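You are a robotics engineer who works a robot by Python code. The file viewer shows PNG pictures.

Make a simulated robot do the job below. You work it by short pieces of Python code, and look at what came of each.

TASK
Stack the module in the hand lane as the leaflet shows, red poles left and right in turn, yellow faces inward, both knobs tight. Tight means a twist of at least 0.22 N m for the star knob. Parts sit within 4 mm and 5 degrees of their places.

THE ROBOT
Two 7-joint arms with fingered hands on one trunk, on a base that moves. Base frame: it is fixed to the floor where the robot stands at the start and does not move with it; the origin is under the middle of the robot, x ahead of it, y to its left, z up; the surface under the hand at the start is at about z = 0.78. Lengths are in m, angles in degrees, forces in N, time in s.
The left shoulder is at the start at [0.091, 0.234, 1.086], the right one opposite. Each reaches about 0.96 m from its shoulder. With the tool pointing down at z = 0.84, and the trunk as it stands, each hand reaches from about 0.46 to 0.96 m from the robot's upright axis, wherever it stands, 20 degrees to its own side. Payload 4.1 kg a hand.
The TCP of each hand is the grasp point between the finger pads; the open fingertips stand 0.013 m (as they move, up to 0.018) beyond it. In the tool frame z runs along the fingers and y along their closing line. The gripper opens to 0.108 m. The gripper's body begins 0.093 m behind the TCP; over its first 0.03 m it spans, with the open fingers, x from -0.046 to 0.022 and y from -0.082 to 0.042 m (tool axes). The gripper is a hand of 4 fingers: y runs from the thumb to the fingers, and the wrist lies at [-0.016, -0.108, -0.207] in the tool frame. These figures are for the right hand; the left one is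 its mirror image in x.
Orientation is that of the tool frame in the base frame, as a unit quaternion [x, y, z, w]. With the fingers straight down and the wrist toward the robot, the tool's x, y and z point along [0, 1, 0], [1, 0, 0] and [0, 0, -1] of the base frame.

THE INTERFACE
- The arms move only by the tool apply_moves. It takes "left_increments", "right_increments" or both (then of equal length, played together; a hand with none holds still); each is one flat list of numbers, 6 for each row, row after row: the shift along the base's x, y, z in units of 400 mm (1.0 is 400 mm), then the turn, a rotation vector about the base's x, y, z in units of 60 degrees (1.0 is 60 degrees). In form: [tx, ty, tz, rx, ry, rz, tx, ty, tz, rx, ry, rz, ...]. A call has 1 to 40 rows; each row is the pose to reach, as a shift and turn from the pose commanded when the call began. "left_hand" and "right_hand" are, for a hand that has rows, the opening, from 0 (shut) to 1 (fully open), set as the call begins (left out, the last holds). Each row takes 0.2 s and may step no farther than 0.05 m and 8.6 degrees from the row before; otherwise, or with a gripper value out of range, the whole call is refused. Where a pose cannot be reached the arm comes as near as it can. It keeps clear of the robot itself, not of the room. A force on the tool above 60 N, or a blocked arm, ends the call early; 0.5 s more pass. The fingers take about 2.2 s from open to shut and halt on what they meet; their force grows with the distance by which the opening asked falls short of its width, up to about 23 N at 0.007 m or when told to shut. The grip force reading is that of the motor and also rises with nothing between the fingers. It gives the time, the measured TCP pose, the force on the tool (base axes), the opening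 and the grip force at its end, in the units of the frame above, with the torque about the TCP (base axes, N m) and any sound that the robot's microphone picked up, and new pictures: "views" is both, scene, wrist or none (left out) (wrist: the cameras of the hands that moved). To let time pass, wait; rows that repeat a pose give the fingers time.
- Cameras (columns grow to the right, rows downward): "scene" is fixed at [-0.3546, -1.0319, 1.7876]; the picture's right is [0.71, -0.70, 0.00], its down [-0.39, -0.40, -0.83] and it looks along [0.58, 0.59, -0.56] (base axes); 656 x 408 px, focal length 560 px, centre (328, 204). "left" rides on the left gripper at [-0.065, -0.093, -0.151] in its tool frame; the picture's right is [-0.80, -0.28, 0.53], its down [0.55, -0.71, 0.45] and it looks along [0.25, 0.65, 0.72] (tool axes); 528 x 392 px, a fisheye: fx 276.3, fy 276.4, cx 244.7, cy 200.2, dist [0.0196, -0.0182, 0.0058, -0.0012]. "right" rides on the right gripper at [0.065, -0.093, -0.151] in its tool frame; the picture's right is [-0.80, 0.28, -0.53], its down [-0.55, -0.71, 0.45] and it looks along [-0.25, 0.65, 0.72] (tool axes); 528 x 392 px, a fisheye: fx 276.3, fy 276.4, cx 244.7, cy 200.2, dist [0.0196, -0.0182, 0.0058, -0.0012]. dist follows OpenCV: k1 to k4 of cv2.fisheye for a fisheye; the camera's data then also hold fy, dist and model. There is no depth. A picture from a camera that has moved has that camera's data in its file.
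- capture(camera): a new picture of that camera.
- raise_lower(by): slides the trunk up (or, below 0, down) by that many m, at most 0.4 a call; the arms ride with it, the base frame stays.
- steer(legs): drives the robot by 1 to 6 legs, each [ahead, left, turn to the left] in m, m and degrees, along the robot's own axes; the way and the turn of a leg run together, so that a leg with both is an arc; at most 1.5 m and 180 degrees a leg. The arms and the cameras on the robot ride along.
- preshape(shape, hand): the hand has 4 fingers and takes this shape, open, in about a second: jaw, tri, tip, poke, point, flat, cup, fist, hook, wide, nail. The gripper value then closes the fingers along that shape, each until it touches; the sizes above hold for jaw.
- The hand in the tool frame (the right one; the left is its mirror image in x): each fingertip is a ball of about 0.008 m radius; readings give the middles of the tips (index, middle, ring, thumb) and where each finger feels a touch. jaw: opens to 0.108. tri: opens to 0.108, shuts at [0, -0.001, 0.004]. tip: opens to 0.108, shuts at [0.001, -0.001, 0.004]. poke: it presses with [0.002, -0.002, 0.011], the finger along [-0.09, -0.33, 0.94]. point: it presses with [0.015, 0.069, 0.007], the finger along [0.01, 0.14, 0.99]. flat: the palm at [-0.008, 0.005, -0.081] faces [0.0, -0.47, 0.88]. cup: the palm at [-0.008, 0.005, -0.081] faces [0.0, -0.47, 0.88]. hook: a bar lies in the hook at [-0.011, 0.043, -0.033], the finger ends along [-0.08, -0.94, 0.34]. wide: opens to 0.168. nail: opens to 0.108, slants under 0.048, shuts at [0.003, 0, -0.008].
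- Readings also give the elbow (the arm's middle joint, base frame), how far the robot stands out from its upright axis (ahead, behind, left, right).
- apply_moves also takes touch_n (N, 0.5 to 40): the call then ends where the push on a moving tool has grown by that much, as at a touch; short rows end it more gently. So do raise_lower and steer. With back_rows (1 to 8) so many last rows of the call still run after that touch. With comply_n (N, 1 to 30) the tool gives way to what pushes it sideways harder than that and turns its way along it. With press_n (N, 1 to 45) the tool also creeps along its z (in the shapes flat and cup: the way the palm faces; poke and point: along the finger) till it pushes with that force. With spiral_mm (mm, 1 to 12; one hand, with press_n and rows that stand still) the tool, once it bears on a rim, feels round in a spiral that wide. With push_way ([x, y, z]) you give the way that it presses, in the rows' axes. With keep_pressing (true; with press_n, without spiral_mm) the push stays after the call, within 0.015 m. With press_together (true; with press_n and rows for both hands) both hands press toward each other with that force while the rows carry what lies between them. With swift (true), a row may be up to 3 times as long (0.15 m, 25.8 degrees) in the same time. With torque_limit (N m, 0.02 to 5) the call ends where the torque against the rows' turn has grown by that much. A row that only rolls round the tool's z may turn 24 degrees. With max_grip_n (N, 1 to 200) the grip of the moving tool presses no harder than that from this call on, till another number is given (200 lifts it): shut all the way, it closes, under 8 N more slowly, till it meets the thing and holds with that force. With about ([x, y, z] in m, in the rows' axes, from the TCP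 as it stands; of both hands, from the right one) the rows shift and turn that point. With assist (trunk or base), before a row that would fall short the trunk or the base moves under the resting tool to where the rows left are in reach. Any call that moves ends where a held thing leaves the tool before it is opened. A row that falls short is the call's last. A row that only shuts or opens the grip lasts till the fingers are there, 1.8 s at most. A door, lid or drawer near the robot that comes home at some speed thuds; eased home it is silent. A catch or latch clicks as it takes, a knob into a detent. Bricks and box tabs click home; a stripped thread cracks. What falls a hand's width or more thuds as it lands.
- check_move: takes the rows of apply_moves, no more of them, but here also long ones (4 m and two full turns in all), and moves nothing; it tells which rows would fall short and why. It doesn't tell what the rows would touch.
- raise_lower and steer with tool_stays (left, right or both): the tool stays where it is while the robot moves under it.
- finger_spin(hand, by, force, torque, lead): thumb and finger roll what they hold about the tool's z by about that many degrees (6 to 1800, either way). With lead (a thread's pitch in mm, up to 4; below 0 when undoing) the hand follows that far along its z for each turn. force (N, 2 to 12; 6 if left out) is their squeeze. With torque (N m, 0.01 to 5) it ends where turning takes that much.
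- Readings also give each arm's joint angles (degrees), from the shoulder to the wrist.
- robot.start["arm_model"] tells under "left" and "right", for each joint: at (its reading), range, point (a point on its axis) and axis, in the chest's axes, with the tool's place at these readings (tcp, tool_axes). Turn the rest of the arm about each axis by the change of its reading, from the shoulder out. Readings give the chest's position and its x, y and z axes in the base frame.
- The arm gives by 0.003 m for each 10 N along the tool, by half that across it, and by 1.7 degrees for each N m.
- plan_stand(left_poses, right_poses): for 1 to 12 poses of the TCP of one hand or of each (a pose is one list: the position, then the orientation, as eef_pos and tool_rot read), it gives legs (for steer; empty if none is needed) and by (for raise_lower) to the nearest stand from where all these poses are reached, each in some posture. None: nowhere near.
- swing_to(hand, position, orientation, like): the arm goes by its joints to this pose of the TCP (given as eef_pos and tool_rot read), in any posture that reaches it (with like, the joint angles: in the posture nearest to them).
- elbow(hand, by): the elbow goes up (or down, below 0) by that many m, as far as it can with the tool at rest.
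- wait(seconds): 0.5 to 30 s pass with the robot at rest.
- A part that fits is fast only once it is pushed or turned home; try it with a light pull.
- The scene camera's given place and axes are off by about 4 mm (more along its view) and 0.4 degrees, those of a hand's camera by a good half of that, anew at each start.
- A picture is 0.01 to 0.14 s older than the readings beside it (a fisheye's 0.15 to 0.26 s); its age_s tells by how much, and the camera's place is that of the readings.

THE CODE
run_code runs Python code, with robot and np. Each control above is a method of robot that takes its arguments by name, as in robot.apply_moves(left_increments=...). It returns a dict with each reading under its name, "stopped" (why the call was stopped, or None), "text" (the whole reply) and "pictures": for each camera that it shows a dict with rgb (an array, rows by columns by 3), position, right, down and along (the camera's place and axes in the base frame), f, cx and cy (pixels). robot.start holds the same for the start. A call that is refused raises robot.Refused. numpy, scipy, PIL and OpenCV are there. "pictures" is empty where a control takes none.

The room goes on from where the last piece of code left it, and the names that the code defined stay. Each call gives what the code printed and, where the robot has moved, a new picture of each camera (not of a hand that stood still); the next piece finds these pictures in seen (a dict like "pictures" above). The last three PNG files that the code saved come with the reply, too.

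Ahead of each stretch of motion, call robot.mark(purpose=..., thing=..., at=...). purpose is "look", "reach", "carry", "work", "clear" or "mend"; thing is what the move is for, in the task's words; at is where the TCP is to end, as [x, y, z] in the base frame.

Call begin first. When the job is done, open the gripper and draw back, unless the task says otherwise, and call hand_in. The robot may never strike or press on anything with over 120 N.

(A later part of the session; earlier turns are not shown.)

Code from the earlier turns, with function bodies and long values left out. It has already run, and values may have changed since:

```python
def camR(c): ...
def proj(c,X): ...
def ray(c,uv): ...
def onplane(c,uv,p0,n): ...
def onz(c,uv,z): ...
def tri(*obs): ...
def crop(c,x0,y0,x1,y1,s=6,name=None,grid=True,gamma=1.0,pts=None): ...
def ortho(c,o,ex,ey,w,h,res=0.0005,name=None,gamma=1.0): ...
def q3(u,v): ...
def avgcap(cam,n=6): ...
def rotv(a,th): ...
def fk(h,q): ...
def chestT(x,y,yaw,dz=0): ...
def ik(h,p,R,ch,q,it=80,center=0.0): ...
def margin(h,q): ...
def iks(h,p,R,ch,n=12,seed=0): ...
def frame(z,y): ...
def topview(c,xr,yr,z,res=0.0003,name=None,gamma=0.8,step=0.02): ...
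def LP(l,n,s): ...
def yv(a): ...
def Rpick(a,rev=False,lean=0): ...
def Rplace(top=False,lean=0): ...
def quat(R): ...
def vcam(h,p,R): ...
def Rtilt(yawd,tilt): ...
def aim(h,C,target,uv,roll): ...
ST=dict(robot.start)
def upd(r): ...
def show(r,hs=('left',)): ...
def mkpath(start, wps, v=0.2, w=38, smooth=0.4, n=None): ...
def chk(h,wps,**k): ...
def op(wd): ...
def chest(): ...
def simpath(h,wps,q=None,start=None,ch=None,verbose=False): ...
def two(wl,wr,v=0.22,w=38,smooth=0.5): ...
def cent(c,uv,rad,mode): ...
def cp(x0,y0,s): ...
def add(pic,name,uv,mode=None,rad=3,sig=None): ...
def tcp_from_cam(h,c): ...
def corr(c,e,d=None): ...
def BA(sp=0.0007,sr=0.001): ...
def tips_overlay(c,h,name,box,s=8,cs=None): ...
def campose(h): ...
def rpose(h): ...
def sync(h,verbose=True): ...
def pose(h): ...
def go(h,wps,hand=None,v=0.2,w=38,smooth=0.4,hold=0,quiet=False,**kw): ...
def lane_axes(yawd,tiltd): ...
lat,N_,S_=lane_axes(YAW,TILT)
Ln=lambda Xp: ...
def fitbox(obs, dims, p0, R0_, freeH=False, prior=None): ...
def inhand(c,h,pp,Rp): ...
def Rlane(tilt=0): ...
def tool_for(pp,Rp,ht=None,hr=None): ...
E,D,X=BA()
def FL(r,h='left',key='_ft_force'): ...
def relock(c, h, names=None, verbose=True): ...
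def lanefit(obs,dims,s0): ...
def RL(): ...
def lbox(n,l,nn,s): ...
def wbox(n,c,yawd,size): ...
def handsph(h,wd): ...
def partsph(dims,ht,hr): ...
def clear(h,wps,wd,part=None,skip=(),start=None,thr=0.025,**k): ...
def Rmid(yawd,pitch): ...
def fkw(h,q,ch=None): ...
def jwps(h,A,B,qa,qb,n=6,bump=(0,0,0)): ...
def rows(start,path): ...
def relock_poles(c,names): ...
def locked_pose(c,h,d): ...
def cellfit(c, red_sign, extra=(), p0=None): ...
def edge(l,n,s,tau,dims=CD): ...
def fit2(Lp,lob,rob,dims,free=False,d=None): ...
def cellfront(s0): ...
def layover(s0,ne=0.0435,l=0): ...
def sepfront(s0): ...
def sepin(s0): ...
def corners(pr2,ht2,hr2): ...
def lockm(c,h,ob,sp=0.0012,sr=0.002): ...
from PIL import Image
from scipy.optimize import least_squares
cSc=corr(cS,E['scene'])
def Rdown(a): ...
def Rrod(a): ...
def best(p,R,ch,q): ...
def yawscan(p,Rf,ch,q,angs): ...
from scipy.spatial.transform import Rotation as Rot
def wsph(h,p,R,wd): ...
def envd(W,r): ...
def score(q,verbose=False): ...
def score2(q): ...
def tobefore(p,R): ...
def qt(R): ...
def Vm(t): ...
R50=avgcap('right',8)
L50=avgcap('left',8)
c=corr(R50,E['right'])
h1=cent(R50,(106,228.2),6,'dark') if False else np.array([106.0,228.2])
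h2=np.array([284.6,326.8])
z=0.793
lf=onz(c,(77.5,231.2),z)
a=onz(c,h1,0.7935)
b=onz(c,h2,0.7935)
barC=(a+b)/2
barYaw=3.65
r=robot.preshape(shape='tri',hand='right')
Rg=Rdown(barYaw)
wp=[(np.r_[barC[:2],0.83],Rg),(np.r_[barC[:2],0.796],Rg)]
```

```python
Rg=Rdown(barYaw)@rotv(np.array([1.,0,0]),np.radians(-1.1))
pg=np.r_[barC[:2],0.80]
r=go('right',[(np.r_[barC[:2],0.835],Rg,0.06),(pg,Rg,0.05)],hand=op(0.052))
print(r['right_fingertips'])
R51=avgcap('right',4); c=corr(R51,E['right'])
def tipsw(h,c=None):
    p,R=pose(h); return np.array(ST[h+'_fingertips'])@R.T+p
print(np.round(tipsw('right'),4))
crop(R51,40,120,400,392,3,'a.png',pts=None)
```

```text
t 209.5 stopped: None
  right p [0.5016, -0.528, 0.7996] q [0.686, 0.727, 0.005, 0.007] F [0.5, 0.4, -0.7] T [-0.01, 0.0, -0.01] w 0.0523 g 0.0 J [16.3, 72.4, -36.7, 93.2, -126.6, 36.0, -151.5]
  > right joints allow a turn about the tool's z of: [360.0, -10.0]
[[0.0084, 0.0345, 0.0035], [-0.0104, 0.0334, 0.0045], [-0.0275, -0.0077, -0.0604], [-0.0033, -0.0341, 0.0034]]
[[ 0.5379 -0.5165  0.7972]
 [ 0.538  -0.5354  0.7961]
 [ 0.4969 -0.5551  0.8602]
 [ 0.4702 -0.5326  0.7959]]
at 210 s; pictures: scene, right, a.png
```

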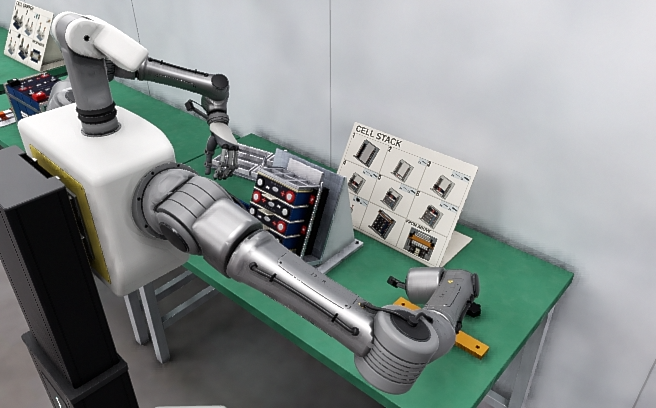

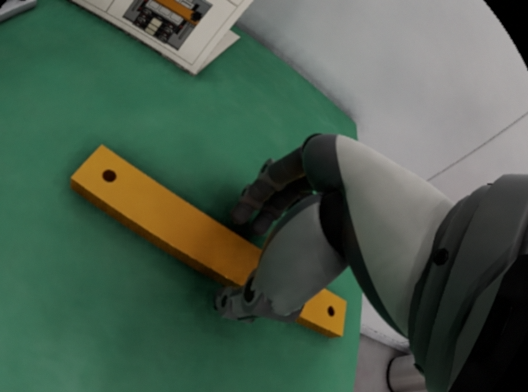

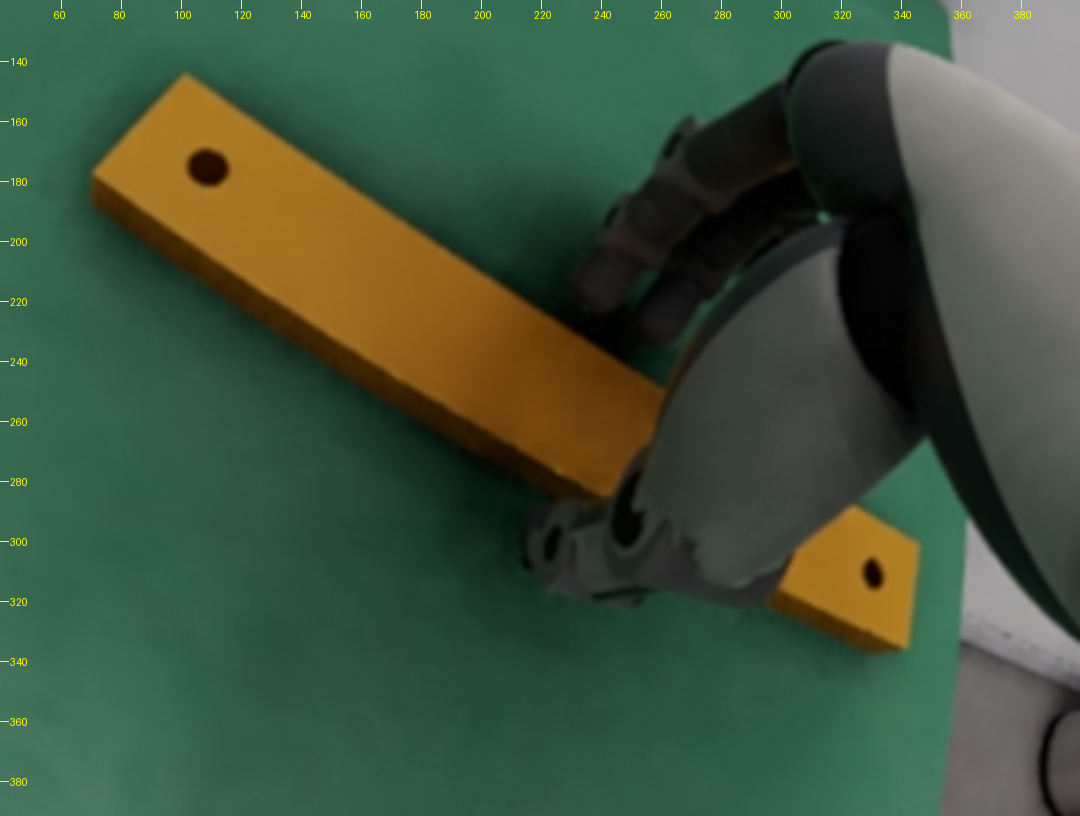

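```python
from scipy.ndimage import map_coordinates, gaussian_filter
def toolcam(h,rgb=None):
    c=corr(vcam(h,np.zeros(3),np.eye(3)),E[h]); c['rgb']=rgb; return c
def holec(img,uv,rad):
    r=np.array(img[...,0],float); uv=np.array(uv,float)
    yy,xx=np.mgrid[:r.shape[0],:r.shape[1]]
    for _ in range(3):
        d=np.hypot(xx-uv[0],yy-uv[1]); bg=np.median(r[(d>rad)&(d<rad+2)]); lo=r[d<rad].min()
        w=np.clip((bg-r)/(bg-lo),0,1); w=np.clip((w-0.15)/0.6,0,1)*(d<rad); uv=np.array([(w*xx).sum(),(w*yy).sum()])/w.sum()
    return uv
BP={'hL':(0.105,0,0),'hR':(-0.105,0,0),'LB':(0.125,0.018,0),'LF':(0.125,-0.018,0),'RB':(-0.125,0.018,0),'RF':(-0.125,-0.018,0)}
def barfit(img,ob,x0=None,prior=None,edges=True):
    # bar frame like the tool's: x left, y back, z down, origin in the middle of the top face
    c=toolcam('right',img); red=gaussian_filter(np.array(img[...,0],float),0.6)
    def P(x,pts): return np.array(pts)@Rot.from_rotvec(x[3:6]).as_matrix().T+x[:3]
    eo=[]
    def fun(x):
        o=[(np.ravel(proj(c,P(x,[BP[k]])[0]))-np.array(v))/(0.2 if k[0]=='h' else 0.6) for k,v in ob.items()]
        for (pt,n,val,side) in eo:
            q=np.array(pt)+np.array(side)*x[6 if side[1] else 7]
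            o.append([(np.ravel(proj(c,P(x,[q])[0]))@n-val)/0.6])
        o.append(x[6:8]/0.0005)
        if prior is not None: o.append(prior(x))
        return np.concatenate(o)
    x=least_squares(fun,np.zeros(8) if x0 is None else x0).x
    if edges:
        for it in range(2):
            eo=[]
            cand=[((u,s*0.018,0),(0,s,0)) for u in list(np.linspace(0.04,0.12,9))+list(np.linspace(-0.12,-0.10,4)) for s in (1,-1)]+[((s*0.125,v,0),(s,0,0)) for v in (-0.01,0,0.01) for s in (1,-1)]
            for pt,side in cand:
                a=np.ravel(proj(c,P(x,[pt])[0])); t=np.cross(side,(0,0,1)); b=np.ravel(proj(c,P(x,[np.array(pt)+0.001*t])[0])); o=np.ravel(proj(c,P(x,[np.array(pt)+0.001*np.array(side)])[0]))
                n=np.array([-(b-a)[1],(b-a)[0]]); n/=np.linalg.norm(n); n*=np.sign(n@(o-a))
                ts=np.linspace(-2.5,2.5,21); S=a+ts[:,None]*n
                yel=gaussian_filter(np.array(img[...,0],float)-np.array(img[...,2],float),0.6)
                v=map_coordinates(yel,[S[:,1],S[:,0]],order=3); g=-np.gradient(v); i=g.argmax()
                if 1<i<19 and v[0]-v[-1]>25:
                    w=np.clip(g-0.5*g.max(),0,None); eo.append((pt,n,a@n+(w@ts)/w.sum(),side))
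            x=least_squares(fun,x,loss='soft_l1').x
    f=fun(x); print('bar in tool mm',np.round(x[:3]*1e3,2),'deg',np.round(np.degrees(x[3:6]),2),'dw,dl',np.round(x[6:]*1e3,2),'n',len(eo),'rms',np.round(f.std(),2),np.round(f[:4],1))
    return x
img=R51['rgb']
ob={'hL':holec(img,(108.8,175.2),9),'hR':holec(img,(330.6,310.8),7),'LB':(101.5,143.5),'LF':(70,177),'RB':(346.3,301),'RF':(342.3,336)}
print(ob)
xb=barfit(img,ob)
p,R=pose('right'); print(p+R@xb[:3], np.degrees(Rot.from_matrix(R@Rot.from_rotvec(xb[3:6]).as_matrix()@Rdown(0).T).as_rotvec()))
```

```text
{'hL': array([108.866 , 175.5412]), 'hR': array([330.5252, 310.9817]), 'LB': (101.5, 143.5), 'LF': (70, 177), 'RB': (346.3, 301), 'RF': (342.3, 336)}
bar in tool mm [-0.68  0.27  6.9 ] deg [ 0.47  0.2  -0.14] dw,dl [0.04 0.03] n 32 rms 0.28 [-0.1 -0.2  0.2 -0.1]
[ 0.5044 -0.5278  0.7931] [ 0.2234 -0.6213  3.7957]
at 210 s; pictures: none, as the robot has not moved
```

```python
p,R=pose('right')
dn=np.array([0,0,-1.])
r=go('right',[(p+0.004*dn,R,0.012),(p+0.0085*dn,R,0.004)],smooth=0,touch_n=1.5)
print(r['text'][:900])
```

```text
t 211.2 stopped: stopped in row 6 (right hand): the force on the tool changed by as much as was asked; the commanded pose now lies on the row's line, as far along as the tool got
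  right p [0.5034, -0.5277, 0.7941] q [0.687, 0.727, 0.005, 0.007] F [-0.3, -0.5, 0.8] T [-0.03, 0.01, -0.03] w 0.0522 g 0.1 J [16.5, 71.8, -37.1, 92.4, -126.9, 35.6, -151.9]
  > right joints allow a turn about the tool's z of: [360.0, -10.0]
  > stopped in row 6 (right hand): the force on the tool changed by as much as was asked; the commanded pose now lies on the row's line, as far along as the tool got
sync right cam [ 0.5032 -0.5286  0.7928] read-cam [0.2 0.9 1.3] [ 0.01 -0.07 -0.17] cam-cmd [-0.8 -1.5 -7.2] [-0.21  0.19 -0.25]
time_s: 211.2
left_eef_pos: [0.3849, 0.214, 0.9542]
left_tool_rot: [0.959, 0.028, -0.28, 0.037]
left_ft_force: [-0.1, -0.2, 0.6]
left_ft_torque: [0.01, 0.01, 0.01]
left_gripper_width: 0.0289
left_grip_force: 0.0
left_shape: jaw
left_fingertips: [[-0.009, 0.0225, 0.0043], [0.0099, 0.0226, 0.0042], [0.0271, 0.0231, -0.0009], [0.0002, -0.025, 0.0037]]
left_joint angles: [65.8, 74.5, -79.8, 99.8, 142.2, -71.9, -56.1]
left_elbow: [0.2209, 0.4668, 1.2764]
right_eef_pos: [0.5034, -0.5277, 0.7941]
right_tool_rot: [0.687, 0.727, 0.005, 0.007]
right_ft_force: [-0.3, -0.5, 0.8]
right_ft_torque: [-0.03, 0.01, -0.03]
right_gripper_width: 0.0522
right_grip_force: 0.1
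right_shape: tri
right_fingertips: [[0.0084, 0.0345, 0.0035], [-0.0104, 0.0334, 0.0045], [-0.0275, -0.0077, -0.0604], [-0.0033, -0.0341, 0.0034]]
right_joint angles: [16.5, 71.8, -37.1, 92.4, -126.9, 35.6, -151.9]
right_elbow: [0.1183, -0
at 211 s; pictures: scene, right
```

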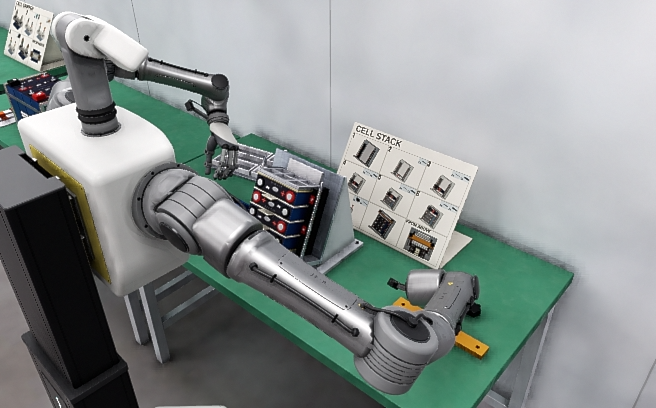

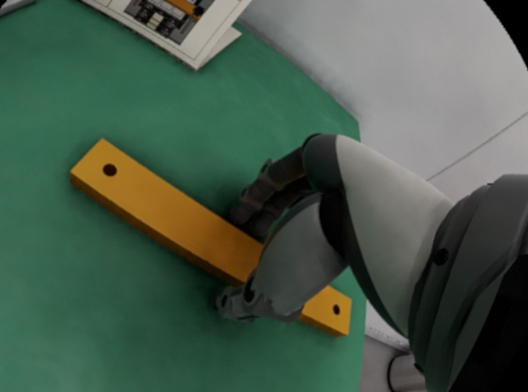

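```python
def barauto(img,hl,hr,x0):
    ob={'hL':holec(img,hl,9),'hR':holec(img,hr,7)}
    pr=lambda x:(x[3:4]-x0[3:4])/0.05
    c=toolcam('right',img)
    def f0(x):
        P=np.array([BP['hL'],BP['hR']])@Rot.from_rotvec(x[3:6]).as_matrix().T+x[:3]
        return np.r_[(proj(c,P)-np.array([ob['hL'],ob['hR']])).ravel()/0.2,(x[:3]-x0[:3])/0.004,(x[3:6]-x0[3:6])/0.03]
    x1=np.r_[least_squares(f0,x0[:6]).x,0,0]
    return barfit(img,ob,x1,prior=lambda x:np.r_[(x[:3]-x1[:3])/0.01,(x[3:6]-x1[3:6])/0.1])
R52=avgcap('right',4); x0=xb.copy(); x0[2]-=0.006
xb2=barauto(R52['rgb'],(110,170),(336,309.5),x0)
if xb2[2]<0.0022:
    r=go('right',[],hand=0,hold=2)
    print(r['right_fingertips'],r.get('right_touch'))
    R53=avgcap('right',4); xb3=barauto(R53['rgb'],(110,170),(336,309.5),xb2)
```

```text
bar in tool mm [0.01 0.2  0.08] deg [ 0.26  0.16 -0.15] dw,dl [0.03 0.1 ] n 32 rms 0.28 [ 0.2 -0.4 -0.1  0.1]
t 213.2 stopped: None
  right p [0.5032, -0.5279, 0.7939] q [0.686, 0.728, 0.004, 0.006] F [-0.9, 0.6, 0.0] T [0.0, 0.02, 0.0] w 0.0298 g 22.9 J [16.5, 71.8, -37.1, 92.4, -126.8, 35.5, -151.9]
  > left_mean force: [-0.08, 0.03, -0.23]
  > right_mean force: [-0.03, -0.05, 0.23]
  > right_touch: [[0.0088, 0.0173, 0.004], [-0.01, 0.0172, 0.0042], -, [-0.0014, -0.0191, 0.003]]
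  > right joints allow a turn about the tool's z of: [360.0, -10.0]
[[0.0096, 0.022, 0.004], [-0.0096, 0.022, 0.0042], [-0.0265, -0.0074, -0.0674], [-0.0007, -0.024, 0.0029]] [[0.0088, 0.0173, 0.004], [-0.01, 0.0172, 0.0042], None, [-0.0014, -0.0191, 0.003]]
bar in tool mm [ 0.28 -0.02 -0.03] deg [ 0.39  0.05 -0.04] dw,dl [0.08 0.11] n 32 rms 0.24 [ 0.2 -0.5 -0.   0. ]
at 213 s; pictures: scene, right
```

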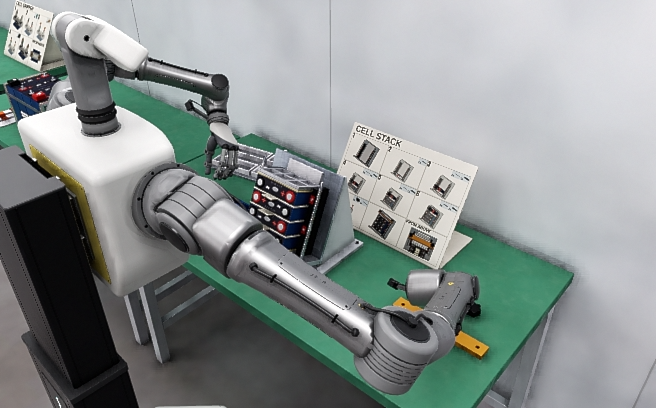

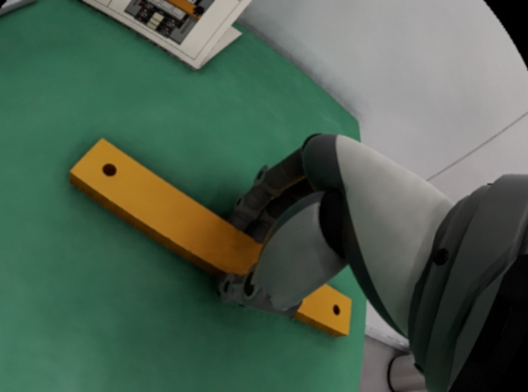

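```python
print(np.array(partsph(np.array([0.25,0.036,0.012]),np.array([0,0,0.006]),np.eye(3))).shape, np.array(partsph(np.array([0.25,0.036,0.012]),np.array([0,0,0.006]),np.eye(3)))[:2])
barS=np.array([[x,y,0.006,0.0065] for x in np.linspace(-0.12,0.12,21) for y in (-0.012,0.012)])
p,R=pose('right')
def Rint(Ra,Rb,u): return Rot.from_rotvec(u*Rot.from_matrix(Rb@Ra.T).as_rotvec()).as_matrix()@Ra
Rt=Rrod(0)
wp=[(p+[0,0,0.03],R,0.05),(np.array([0.47,-0.46,0.97]),Rint(R,Rt,0.45)),(LP(-0.25,0.065,0.262),Rint(R,Rt,0.9)),(LP(-0.05,0.052,0.262),Rt),(LP(0,0.049,0.243),Rt,0.07)]
clear('right',wp,0.032,part=barS,thr=0.04,v=0.18,w=25,skip=('table',))
o=simpath('right',wp); print(np.round(o[0]),o[1],o[2])
o=chk('right',wp,v=0.18,w=25)
for s in (0.243,0.22,0.21,0.201):
    W,rr=wsph('right',LP(0,0.049,s),Rt,0.030); print(s,envd(W[[0,1,2,3,4,5,6,7,8,9,10,11]],rr[:12]))
```

```text
(306, 4) [[-0.125  -0.018   0.006   0.    ]
 [-0.125  -0.018   0.0075  0.    ]]
clear {'hand-fK': (26, 0.0), 'hand-rod-1': (37, 0.72), 'hand-strip': (22, 0.99), 'hand-back': (23, 0.99), 'hand-gusset': (38, 0.99), 'part-rod-1': (17, 0.99), 'part-rod1': (17, 0.99), 'part-strip': (33, 0.99)} rows 25
[ 102.   36.  -91.   89.  -85.   72. -110.] 26.66493246250687 4.624317418534082e-16
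rows 25
every row is in reach
right fingertips at the last pose, as now bent (base frame): [[0.497, -0.038, 1.06], [0.499, -0.057, 1.06], [0.502, -0.074, 1.137], [0.456, -0.051, 1.08]]
0.243 (np.float64(0.022528675044947575), 'strip')
0.22 (np.float64(0.0034536240470738368), 'strip')
0.21 (np.float64(-6.938893903907228e-18), 'strip')
0.201 (np.float64(-0.00450818791290143), 'strip')
at 213 s; pictures: scene
```

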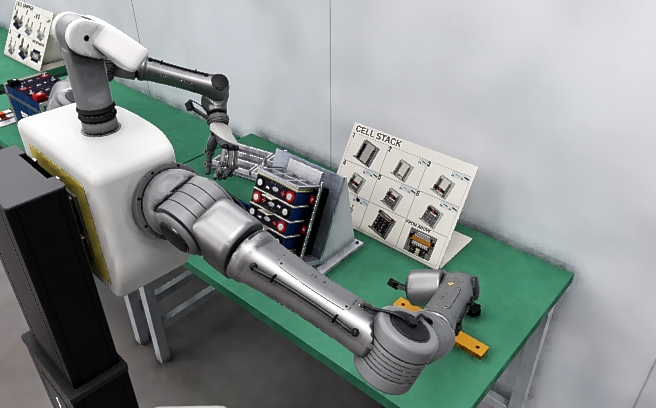

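```python
robot.mark(purpose='carry',thing='clamp bar',at=[float(x) for x in LP(0,0.049,0.205)])
r=go('right',wp,v=0.18,w=25,hold=2)
print(r['right_fingertips'],r.get('right_touch'))
R54=avgcap('right',8); L54=avgcap('left',8)
crop(R54,30,90,400,392,3,'a.png')
crop(L54,50,0,260,160,5,'c.png')
```

```text
t 219.8 stopped: None
  right p [0.4786, -0.0489, 1.0723] q [0.664, 0.719, -0.152, -0.14] F [0.0, -0.5, -2.7] T [0.0, -0.03, 0.01] w 0.0282 g 22.6 J [80.3, 30.5, -57.3, 90.7, -108.0, 99.0, -111.7]
  > left_mean force: [-0.06, 0.03, -0.1]
  > right_mean force: [-0.24, -0.18, -3.4]
  > right_touch: [[0.009, 0.0174, 0.0037], [-0.0092, 0.0177, 0.0035], -, [-0.0012, -0.0181, 0.0024]]
  > right joints allow a turn about the tool's z of: [110.0, -50.0]
[[0.0103, 0.0216, 0.0038], [-0.009, 0.0229, 0.0041], [-0.0274, -0.0049, -0.0709], [-0.0007, -0.024, 0.0029]] [[0.009, 0.0174, 0.0037], [-0.0092, 0.0177, 0.0035], None, [-0.0012, -0.0181, 0.0024]]
at 220 s; pictures: scene, right, a.png, c.png
```

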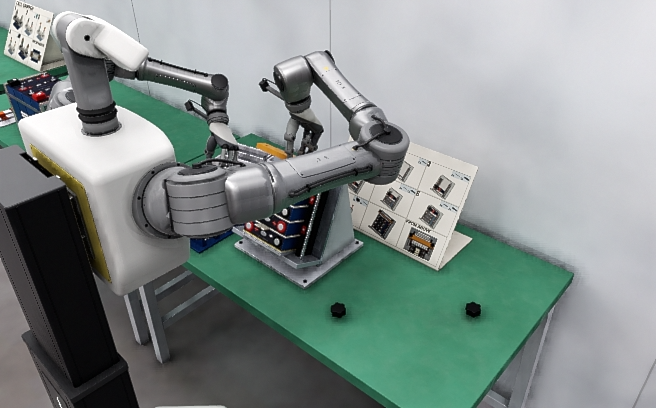

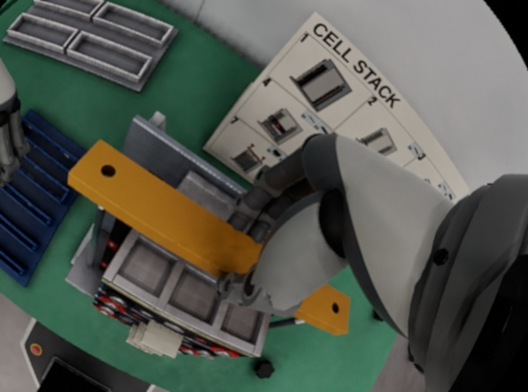

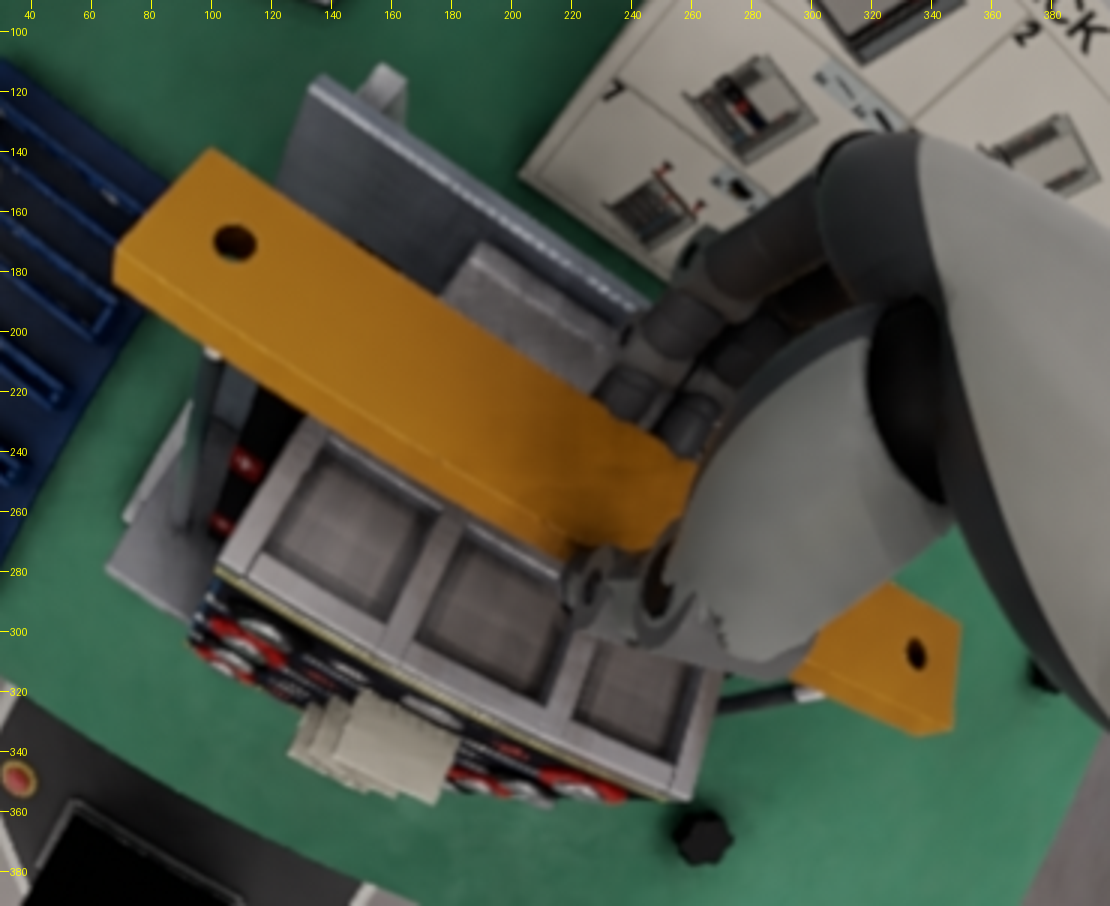

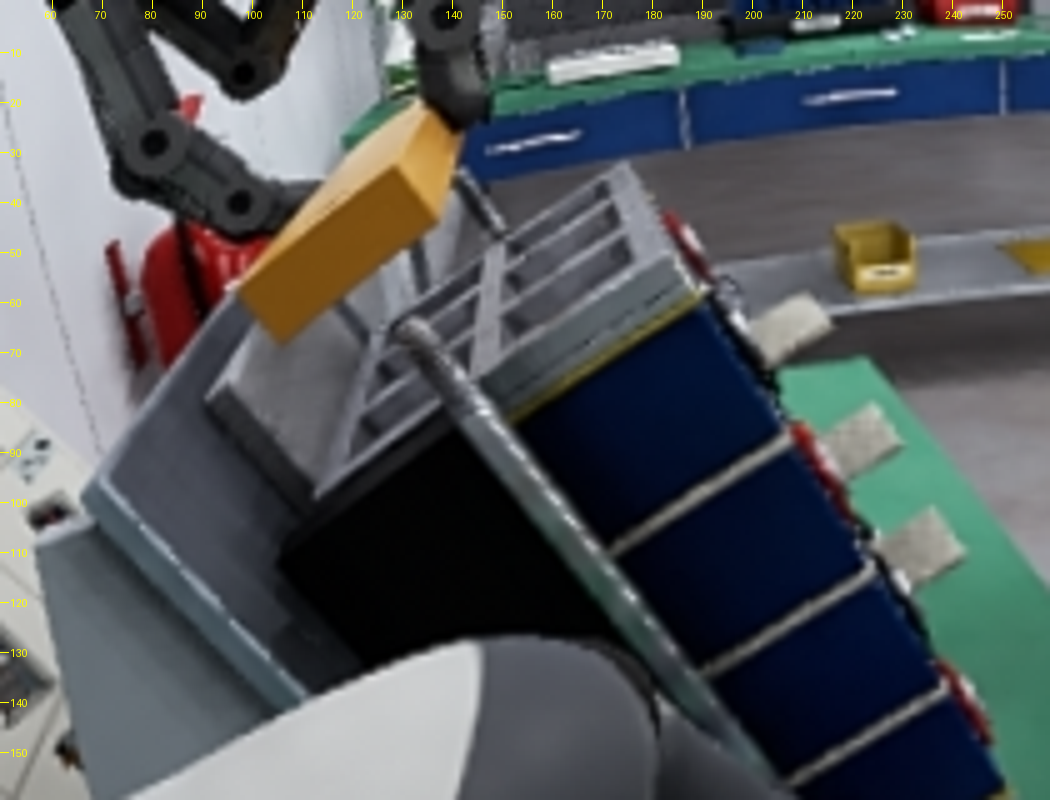

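```python
R54=avgcap('right',16); L54=avgcap('left',16)
crop(R54,60,130,150,300,7,'a.png',gamma=0.7)
crop(R54,240,275,360,365,9,'b.png',gamma=0.7)
crop(L54,88,12,168,102,12,'c.png')
```

```text
at 220 s; pictures: a.png, b.png, c.png
```

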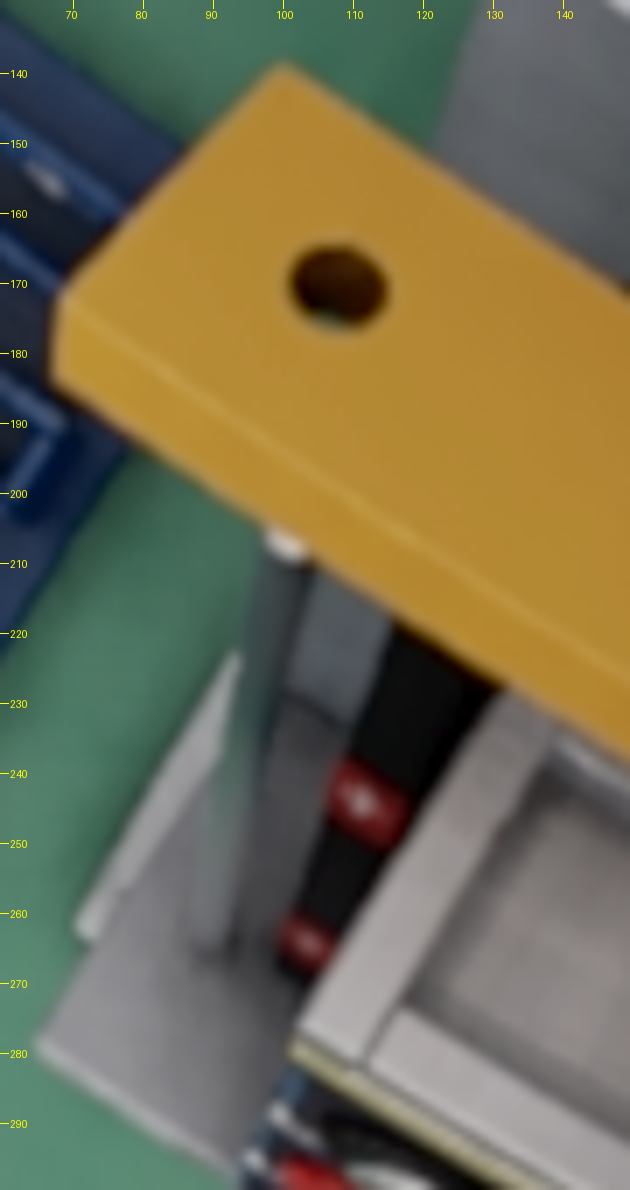

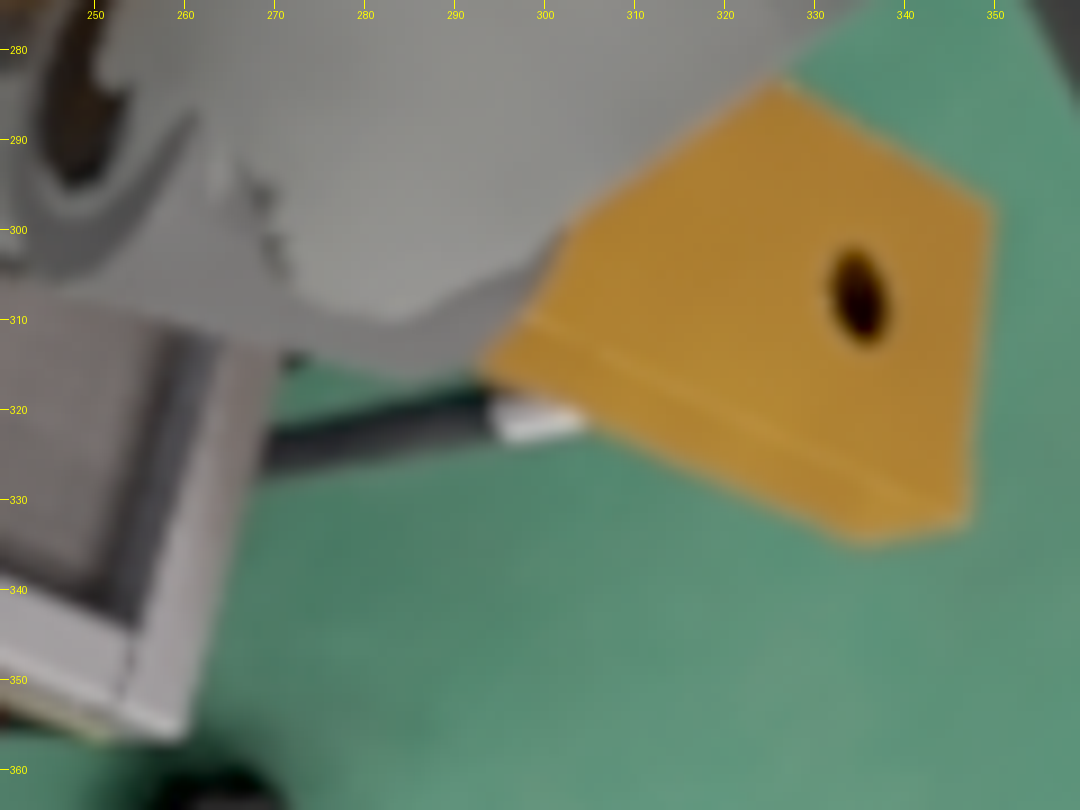

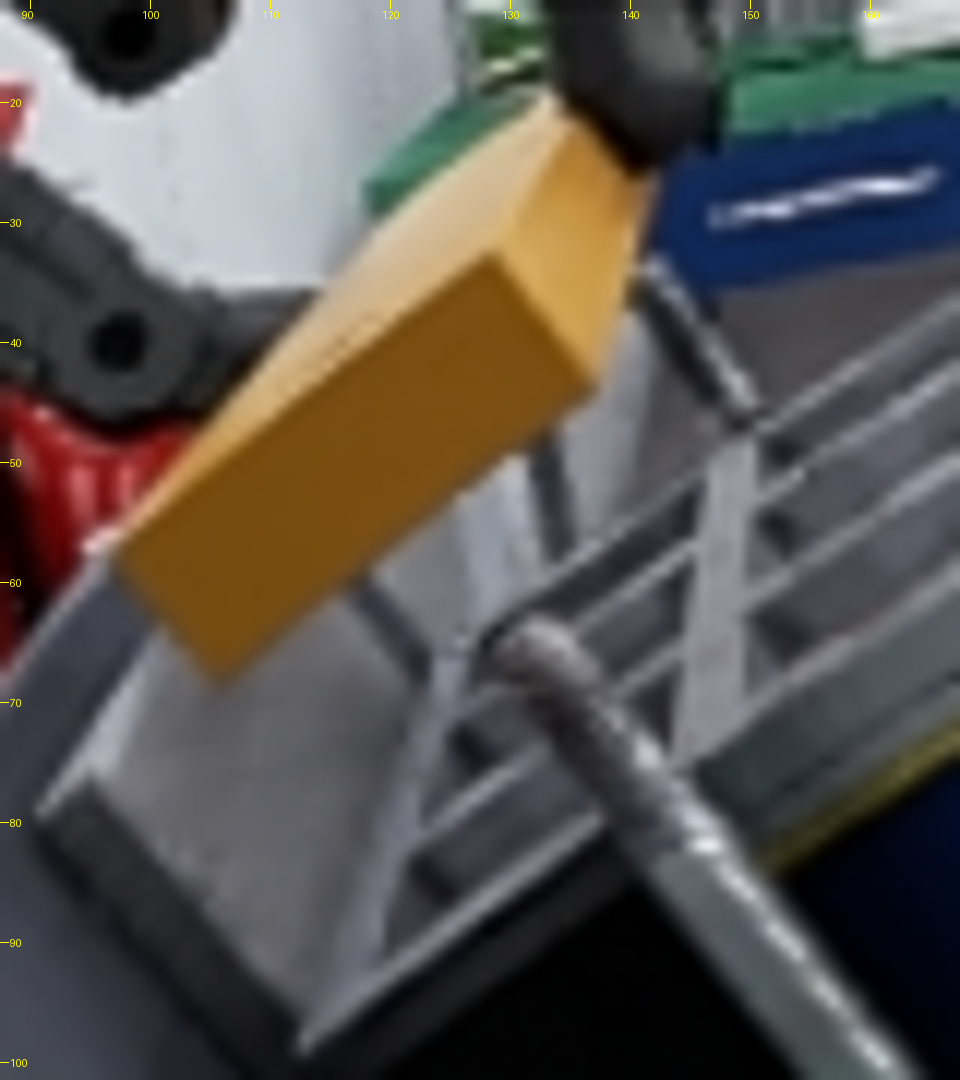

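```python
LAX=np.c_[lat,N_,S_]
def camadj(c,d):
    c2=dict(c); Rm=np.c_[c['right'],c['down'],c['along']]; Rn=Rot.from_rotvec(d[3:]).as_matrix()@Rm
    c2.update(position=np.array(c['position'])+d[:3],right=Rn[:,0],down=Rn[:,1],along=Rn[:,2]); return c2
def pj(c,P): return np.ravel(proj(c,np.array(P,float)))
def linedist(c,uv,A,B):
    # px distance of uv from the projected 3D line A-B
    d=np.ravel(ray(c,uv)) ; n=np.cross(A-np.array(c['position']),B-np.array(c['position'])); n/=np.linalg.norm(n)
    return 276*float(d@n)/np.linalg.norm(d)
print(ray(R54,(100,100)))
RL0=np.array([0.105,0.0487]); RR0=np.array([-0.105,0.049])
Rbar0=Rrod(0)
BP.update({'LFb':(0.125,-0.018,0.012),'LBb':(0.125,0.018,0.012),'RFb':(-0.125,-0.018,0.012)})
lanepts={'eFL':(0.0737,0.0968,0.189),'eFR':(-0.0735,0.0972,0.189),'eBL':(0.0737,0.0,0.189),'labL2':tuple(Ln(X['labL2'])),'labL1':tuple(Ln(X['labL1'])),'rodLt':(0.105,0.0487,0.2147),'rodRt':(-0.105,0.049,0.2147),'fFL':tuple(Ln(X['fFL']))}
def jointbar(cR0,cL0,obR,obL,lnR,lnL,verbose=True):
    def unpack(x):
        return camadj(cR0,x[:6]),camadj(cL0,x[6:12]),LP(*x[12:15]),Rot.from_rotvec(LAX@x[15:18]).as_matrix()@Rbar0
    def fun(x):
        cr,cl,pb,Rb=unpack(x); o=[]
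        for c,ob,ln in ((cr,obR,lnR),(cl,obL,lnL)):
            for k,(uv,s) in ob.items():
                P=pb+Rb@np.array(BP[k]) if k in BP else LP(*lanepts[k])
                o+=list((pj(c,P)-uv)/s)
            for side,uv,s in ln:
                b=RL0 if side=='L' else RR0
                o.append(linedist(c,uv,LP(*b,0.2),LP(*b,0.0))/s)
        o+=list(x[:3]/0.002)+list(x[3:6]/0.006)+list(x[6:9]/0.002)+list(x[9:12]/0.006)
        return np.array(o)
    x0=np.r_[np.zeros(12),0,0.049,0.24,0,0,0]
    s=least_squares(fun,x0,loss='soft_l1'); x=s.x; cr,cl,pb,Rb=unpack(x)
    cov=np.linalg.inv(s.jac.T@s.jac)
    if verbose:
        print('res',np.round(s.fun,1)); print('dR',np.round(x[:6]*1e3,1),'dL',np.round(x[6:12]*1e3,1))
        print('bar',np.round(x[12:15]*1e3,2),np.round(np.degrees(x[15:18]),2),'sd',np.round(np.sqrt(np.diag(cov))[12:15]*1e3,2),np.round(np.degrees(np.sqrt(np.diag(cov))[15:18]),2))
        for k,b in (('hL',RL0),('hR',RR0)):
            print(k,'bottom of hole - rod (l,N,S) mm',np.round((Ln(pb+Rb@(np.array(BP[k])+[0,0,0.012]))-np.r_[b,0.2147])*1e3,2))
    return cr,cl,pb,Rb
img=R54['rgb']
obR={'hL':(holec(img,(107.6,170.4),9),0.25),'hR':(holec(img,(335,307.5),7),0.25),'LB':((100,138),.5),'LF':((68,171.5),.6),'LFb':((66.5,184),.6),'RB':((350.3,297.3),.5),'RF':((347.3,332.8),.5),'RFb':((335,335.8),.8),
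 'eFL':((101.7,276.8),.8),'eFR':((260.2,356.8),.8),'labL2':((111.2,244.2),.5),'labL1':((103.7,264.3),.5),'fFL':((64.5,279),1.0)}
lnR=[('L',(100.4,206.5),.35),('L',(96.7,226),.6),('L',(90.3,264.5),.6),('R',(294.5,320.5),.35),('R',(282,322.6),.35),('R',(269.5,324.9),.35)]
obL={'LF':((128.4,32.3),.4),'LFb':((137,43.7),.4),'LB':((96.8,57.6),.4),'LBb':((105.7,69.0),.4),'rodLt':((131.3,65.4),.5),'rodRt':((141.4,34.8),.5),'eFL':((183.1,49.9),.8),'eFR':((174.1,31.9),.8),'eBL':((112.6,99.3),.8)}
lnL=[('L',(143.2,82.7),.6),('L',(158.4,101),.5),('R',(147.3,44.2),.5)]
cr,cl,pb,Rb=jointbar(corr(R54,E['right']),corr(L54,E['left']),obR,obL,lnR,lnL)
print(Ln(pose('right')[0]), Ln(np.array(ST['right_eef_pos'])))
```

```text
[ 0.2635  0.3923 -0.8813]
res [ 0.4 -0.2  0.3 -0.1 -0.7  0.7 -0.8  1.1  0.3 -2.9 -1.2  0.4 -0.3  0.5  2.2 -0.8  0.4 -0.8 -0.5 -0.9  0.3  0.2  0.1  0.1 -0.1  0.2  0.3 -0.6 -1.3 -0.3  0.5
  0.3  1.3  1.1 -0.1 -1.8  0.   3.2 -1.5 -1.2 -0.6 -0.6 -1.7 -0.7  0.8  1.9  0.9  1.2 -0.6  2.5  1.6  0.3  0.3  0.9  0.1 -1.1  0.6  0.7 -1.  -0.7  0.6  1.
 -0.7 -0.4 -0. ]
dR [ 1.8  0.3 -2.2  3.6  4.1 -5.7] dL [-1.4  1.2  2.1 -4.1 -2.2 -0.2]
bar [  0.57  47.78 240.95] [ 1.95 -0.94  1.19] sd [0.41 0.36 0.75] [0.91 0.3  0.16]
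hL bottom of hole - rod (l,N,S) mm [ 0.72  1.64 16.02]
hR bottom of hole - rod (l,N,S) mm [ 0.8  -2.97 12.49]
[-0.     0.049  0.243] [0.     0.05   0.2427]
at 220 s; pictures: none, as the robot has not moved
```

```python
BP.update({'LFb':(0.125,-0.018,0.014),'LBb':(0.125,0.018,0.014),'RFb':(-0.125,-0.018,0.014)})
cr,cl,pb,Rb=jointbar(corr(R54,E['right']),corr(L54,E['left']),obR,obL,lnR,lnL)
print('right cam only'); _=jointbar(corr(R54,E['right']),corr(L54,E['left']),obR,{},lnR,[])
from PIL import ImageDraw
def overlay(c,img,box,s,name,segs=(),pts=(),gamma=1.0):
    x0,y0,x1,y1=box
    im=Image.fromarray((255*(np.clip(img,0,255)/255.)**gamma).astype(np.uint8)).crop(box).resize(((x1-x0)*s,(y1-y0)*s),Image.BICUBIC); d=ImageDraw.Draw(im)
    T=lambda P:tuple((pj(c,P)-[x0,y0]+0.5)*s)
    for sg in segs:
        P=[T(sg[0]+(sg[1]-sg[0])*u) for u in np.linspace(0,1,12)] if len(sg)==2 else [T(q) for q in sg]
        d.line(P,fill=(255,0,255),width=1)
    for P in pts:
        u,v=T(P); d.ellipse([u-3,v-3,u+3,v+3],outline=(0,255,255))
    im.save(name)
def circ(C,e1,e2,r,n=25): return [C+r*(np.cos(t)*e1+np.sin(t)*e2) for t in np.linspace(0,2*np.pi,n)]
def rodsegs(c):
    o=[]
    for b in (RL0,RR0):
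        A=LP(*b,0.2147); B=LP(*b,0.1); n=np.cross(S_,A-np.array(c['position'])); n/=np.linalg.norm(n)
        o+=[(A+0.004*n,B+0.004*n),(A-0.004*n,B-0.004*n),circ(A,lat,N_,0.004)]
    return o
def barsegs(pb,Rb):
    C=lambda x,y,z:pb+Rb@np.array([x,y,z]); o=[]
    for z in (0,0.014):
        for y in (0.018,-0.018): o.append((C(.125,y,z),C(-.125,y,z)))
        for x in (.125,-.125): o.append((C(x,.018,z),C(x,-.018,z)))
    for x in (.105,-.105): o.append(circ(C(x,0,0),Rb[:,0],Rb[:,1],0.00475))
    return o
overlay(cl,L54['rgb'],(88,12,168,102),11,'c.png',rodsegs(cl)+barsegs(pb,Rb))
overlay(cr,R54['rgb'],(60,130,150,270),7,'a.png',rodsegs(cr)+barsegs(pb,Rb),gamma=0.7)
overlay(cr,R54['rgb'],(255,275,360,345),9,'b.png',rodsegs(cr)+barsegs(pb,Rb),gamma=0.7)
```

```text
res [ 0.6 -0.5  0.6 -0.1 -0.6  0.2 -0.8  1.1  0.2 -0.4 -0.9  0.3 -0.4  0.5  0.1 -0.5  0.2 -0.6 -1.1 -1.   0.3  0.5  0.2  0.2 -0.   0.2  0.2 -0.5 -1.2 -0.4  0.4
  0.2 -0.1 -0.8  1.4  0.5 -1.2  0.4  0.3 -0.1 -0.9 -0.9 -1.6 -0.6  0.3  1.8  0.8  1.3 -0.6  2.   1.6  0.2  0.3  1.1  0.1 -0.7  0.7  0.8 -1.  -1.1  1.5  1.2
 -0.7 -0.3  0.1]
dR [ 2.3  0.1 -1.5  4.1  4.9 -5.8] dL [-2.2  3.1  2.4 -4.2 -1.6  0.8]
bar [  0.45  47.79 241.77] [ 1.62 -1.02  1.22] sd [0.42 0.35 0.86] [0.59 0.32 0.15]
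hL bottom of hole - rod (l,N,S) mm [ 0.62  1.65 16.99]
hR bottom of hole - rod (l,N,S) mm [ 0.71 -3.08 13.17]
right cam only
res [ 0.3 -0.5  0.5 -0.2 -0.5  0.7 -0.6  1.   0.4 -0.5 -0.8  0.3 -0.3  0.6  0.1 -0.4  0.4 -0.8 -0.5 -0.9  0.3  0.2  0.1  0.1 -0.2  0.2  0.3 -0.6 -1.3 -0.3  0.5
  0.3  0.9  0.2 -1.1  0.6  0.7 -1.  -0.  -0.   0.   0.   0.   0. ]
dR [ 1.8  0.3 -2.1  3.5  4.1 -5.7] dL [-0. -0.  0.  0.  0.  0.]
bar [  0.74  47.65 240.83] [ 1.66 -0.76  1.07] sd [0.58 0.58 1.24] [1.13 0.49 0.33]
hL bottom of hole - rod (l,N,S) mm [ 0.87  1.25 15.55]
hR bottom of hole - rod (l,N,S) mm [ 0.93 -2.95 12.72]
at 220 s; pictures: c.png, a.png, b.png
```

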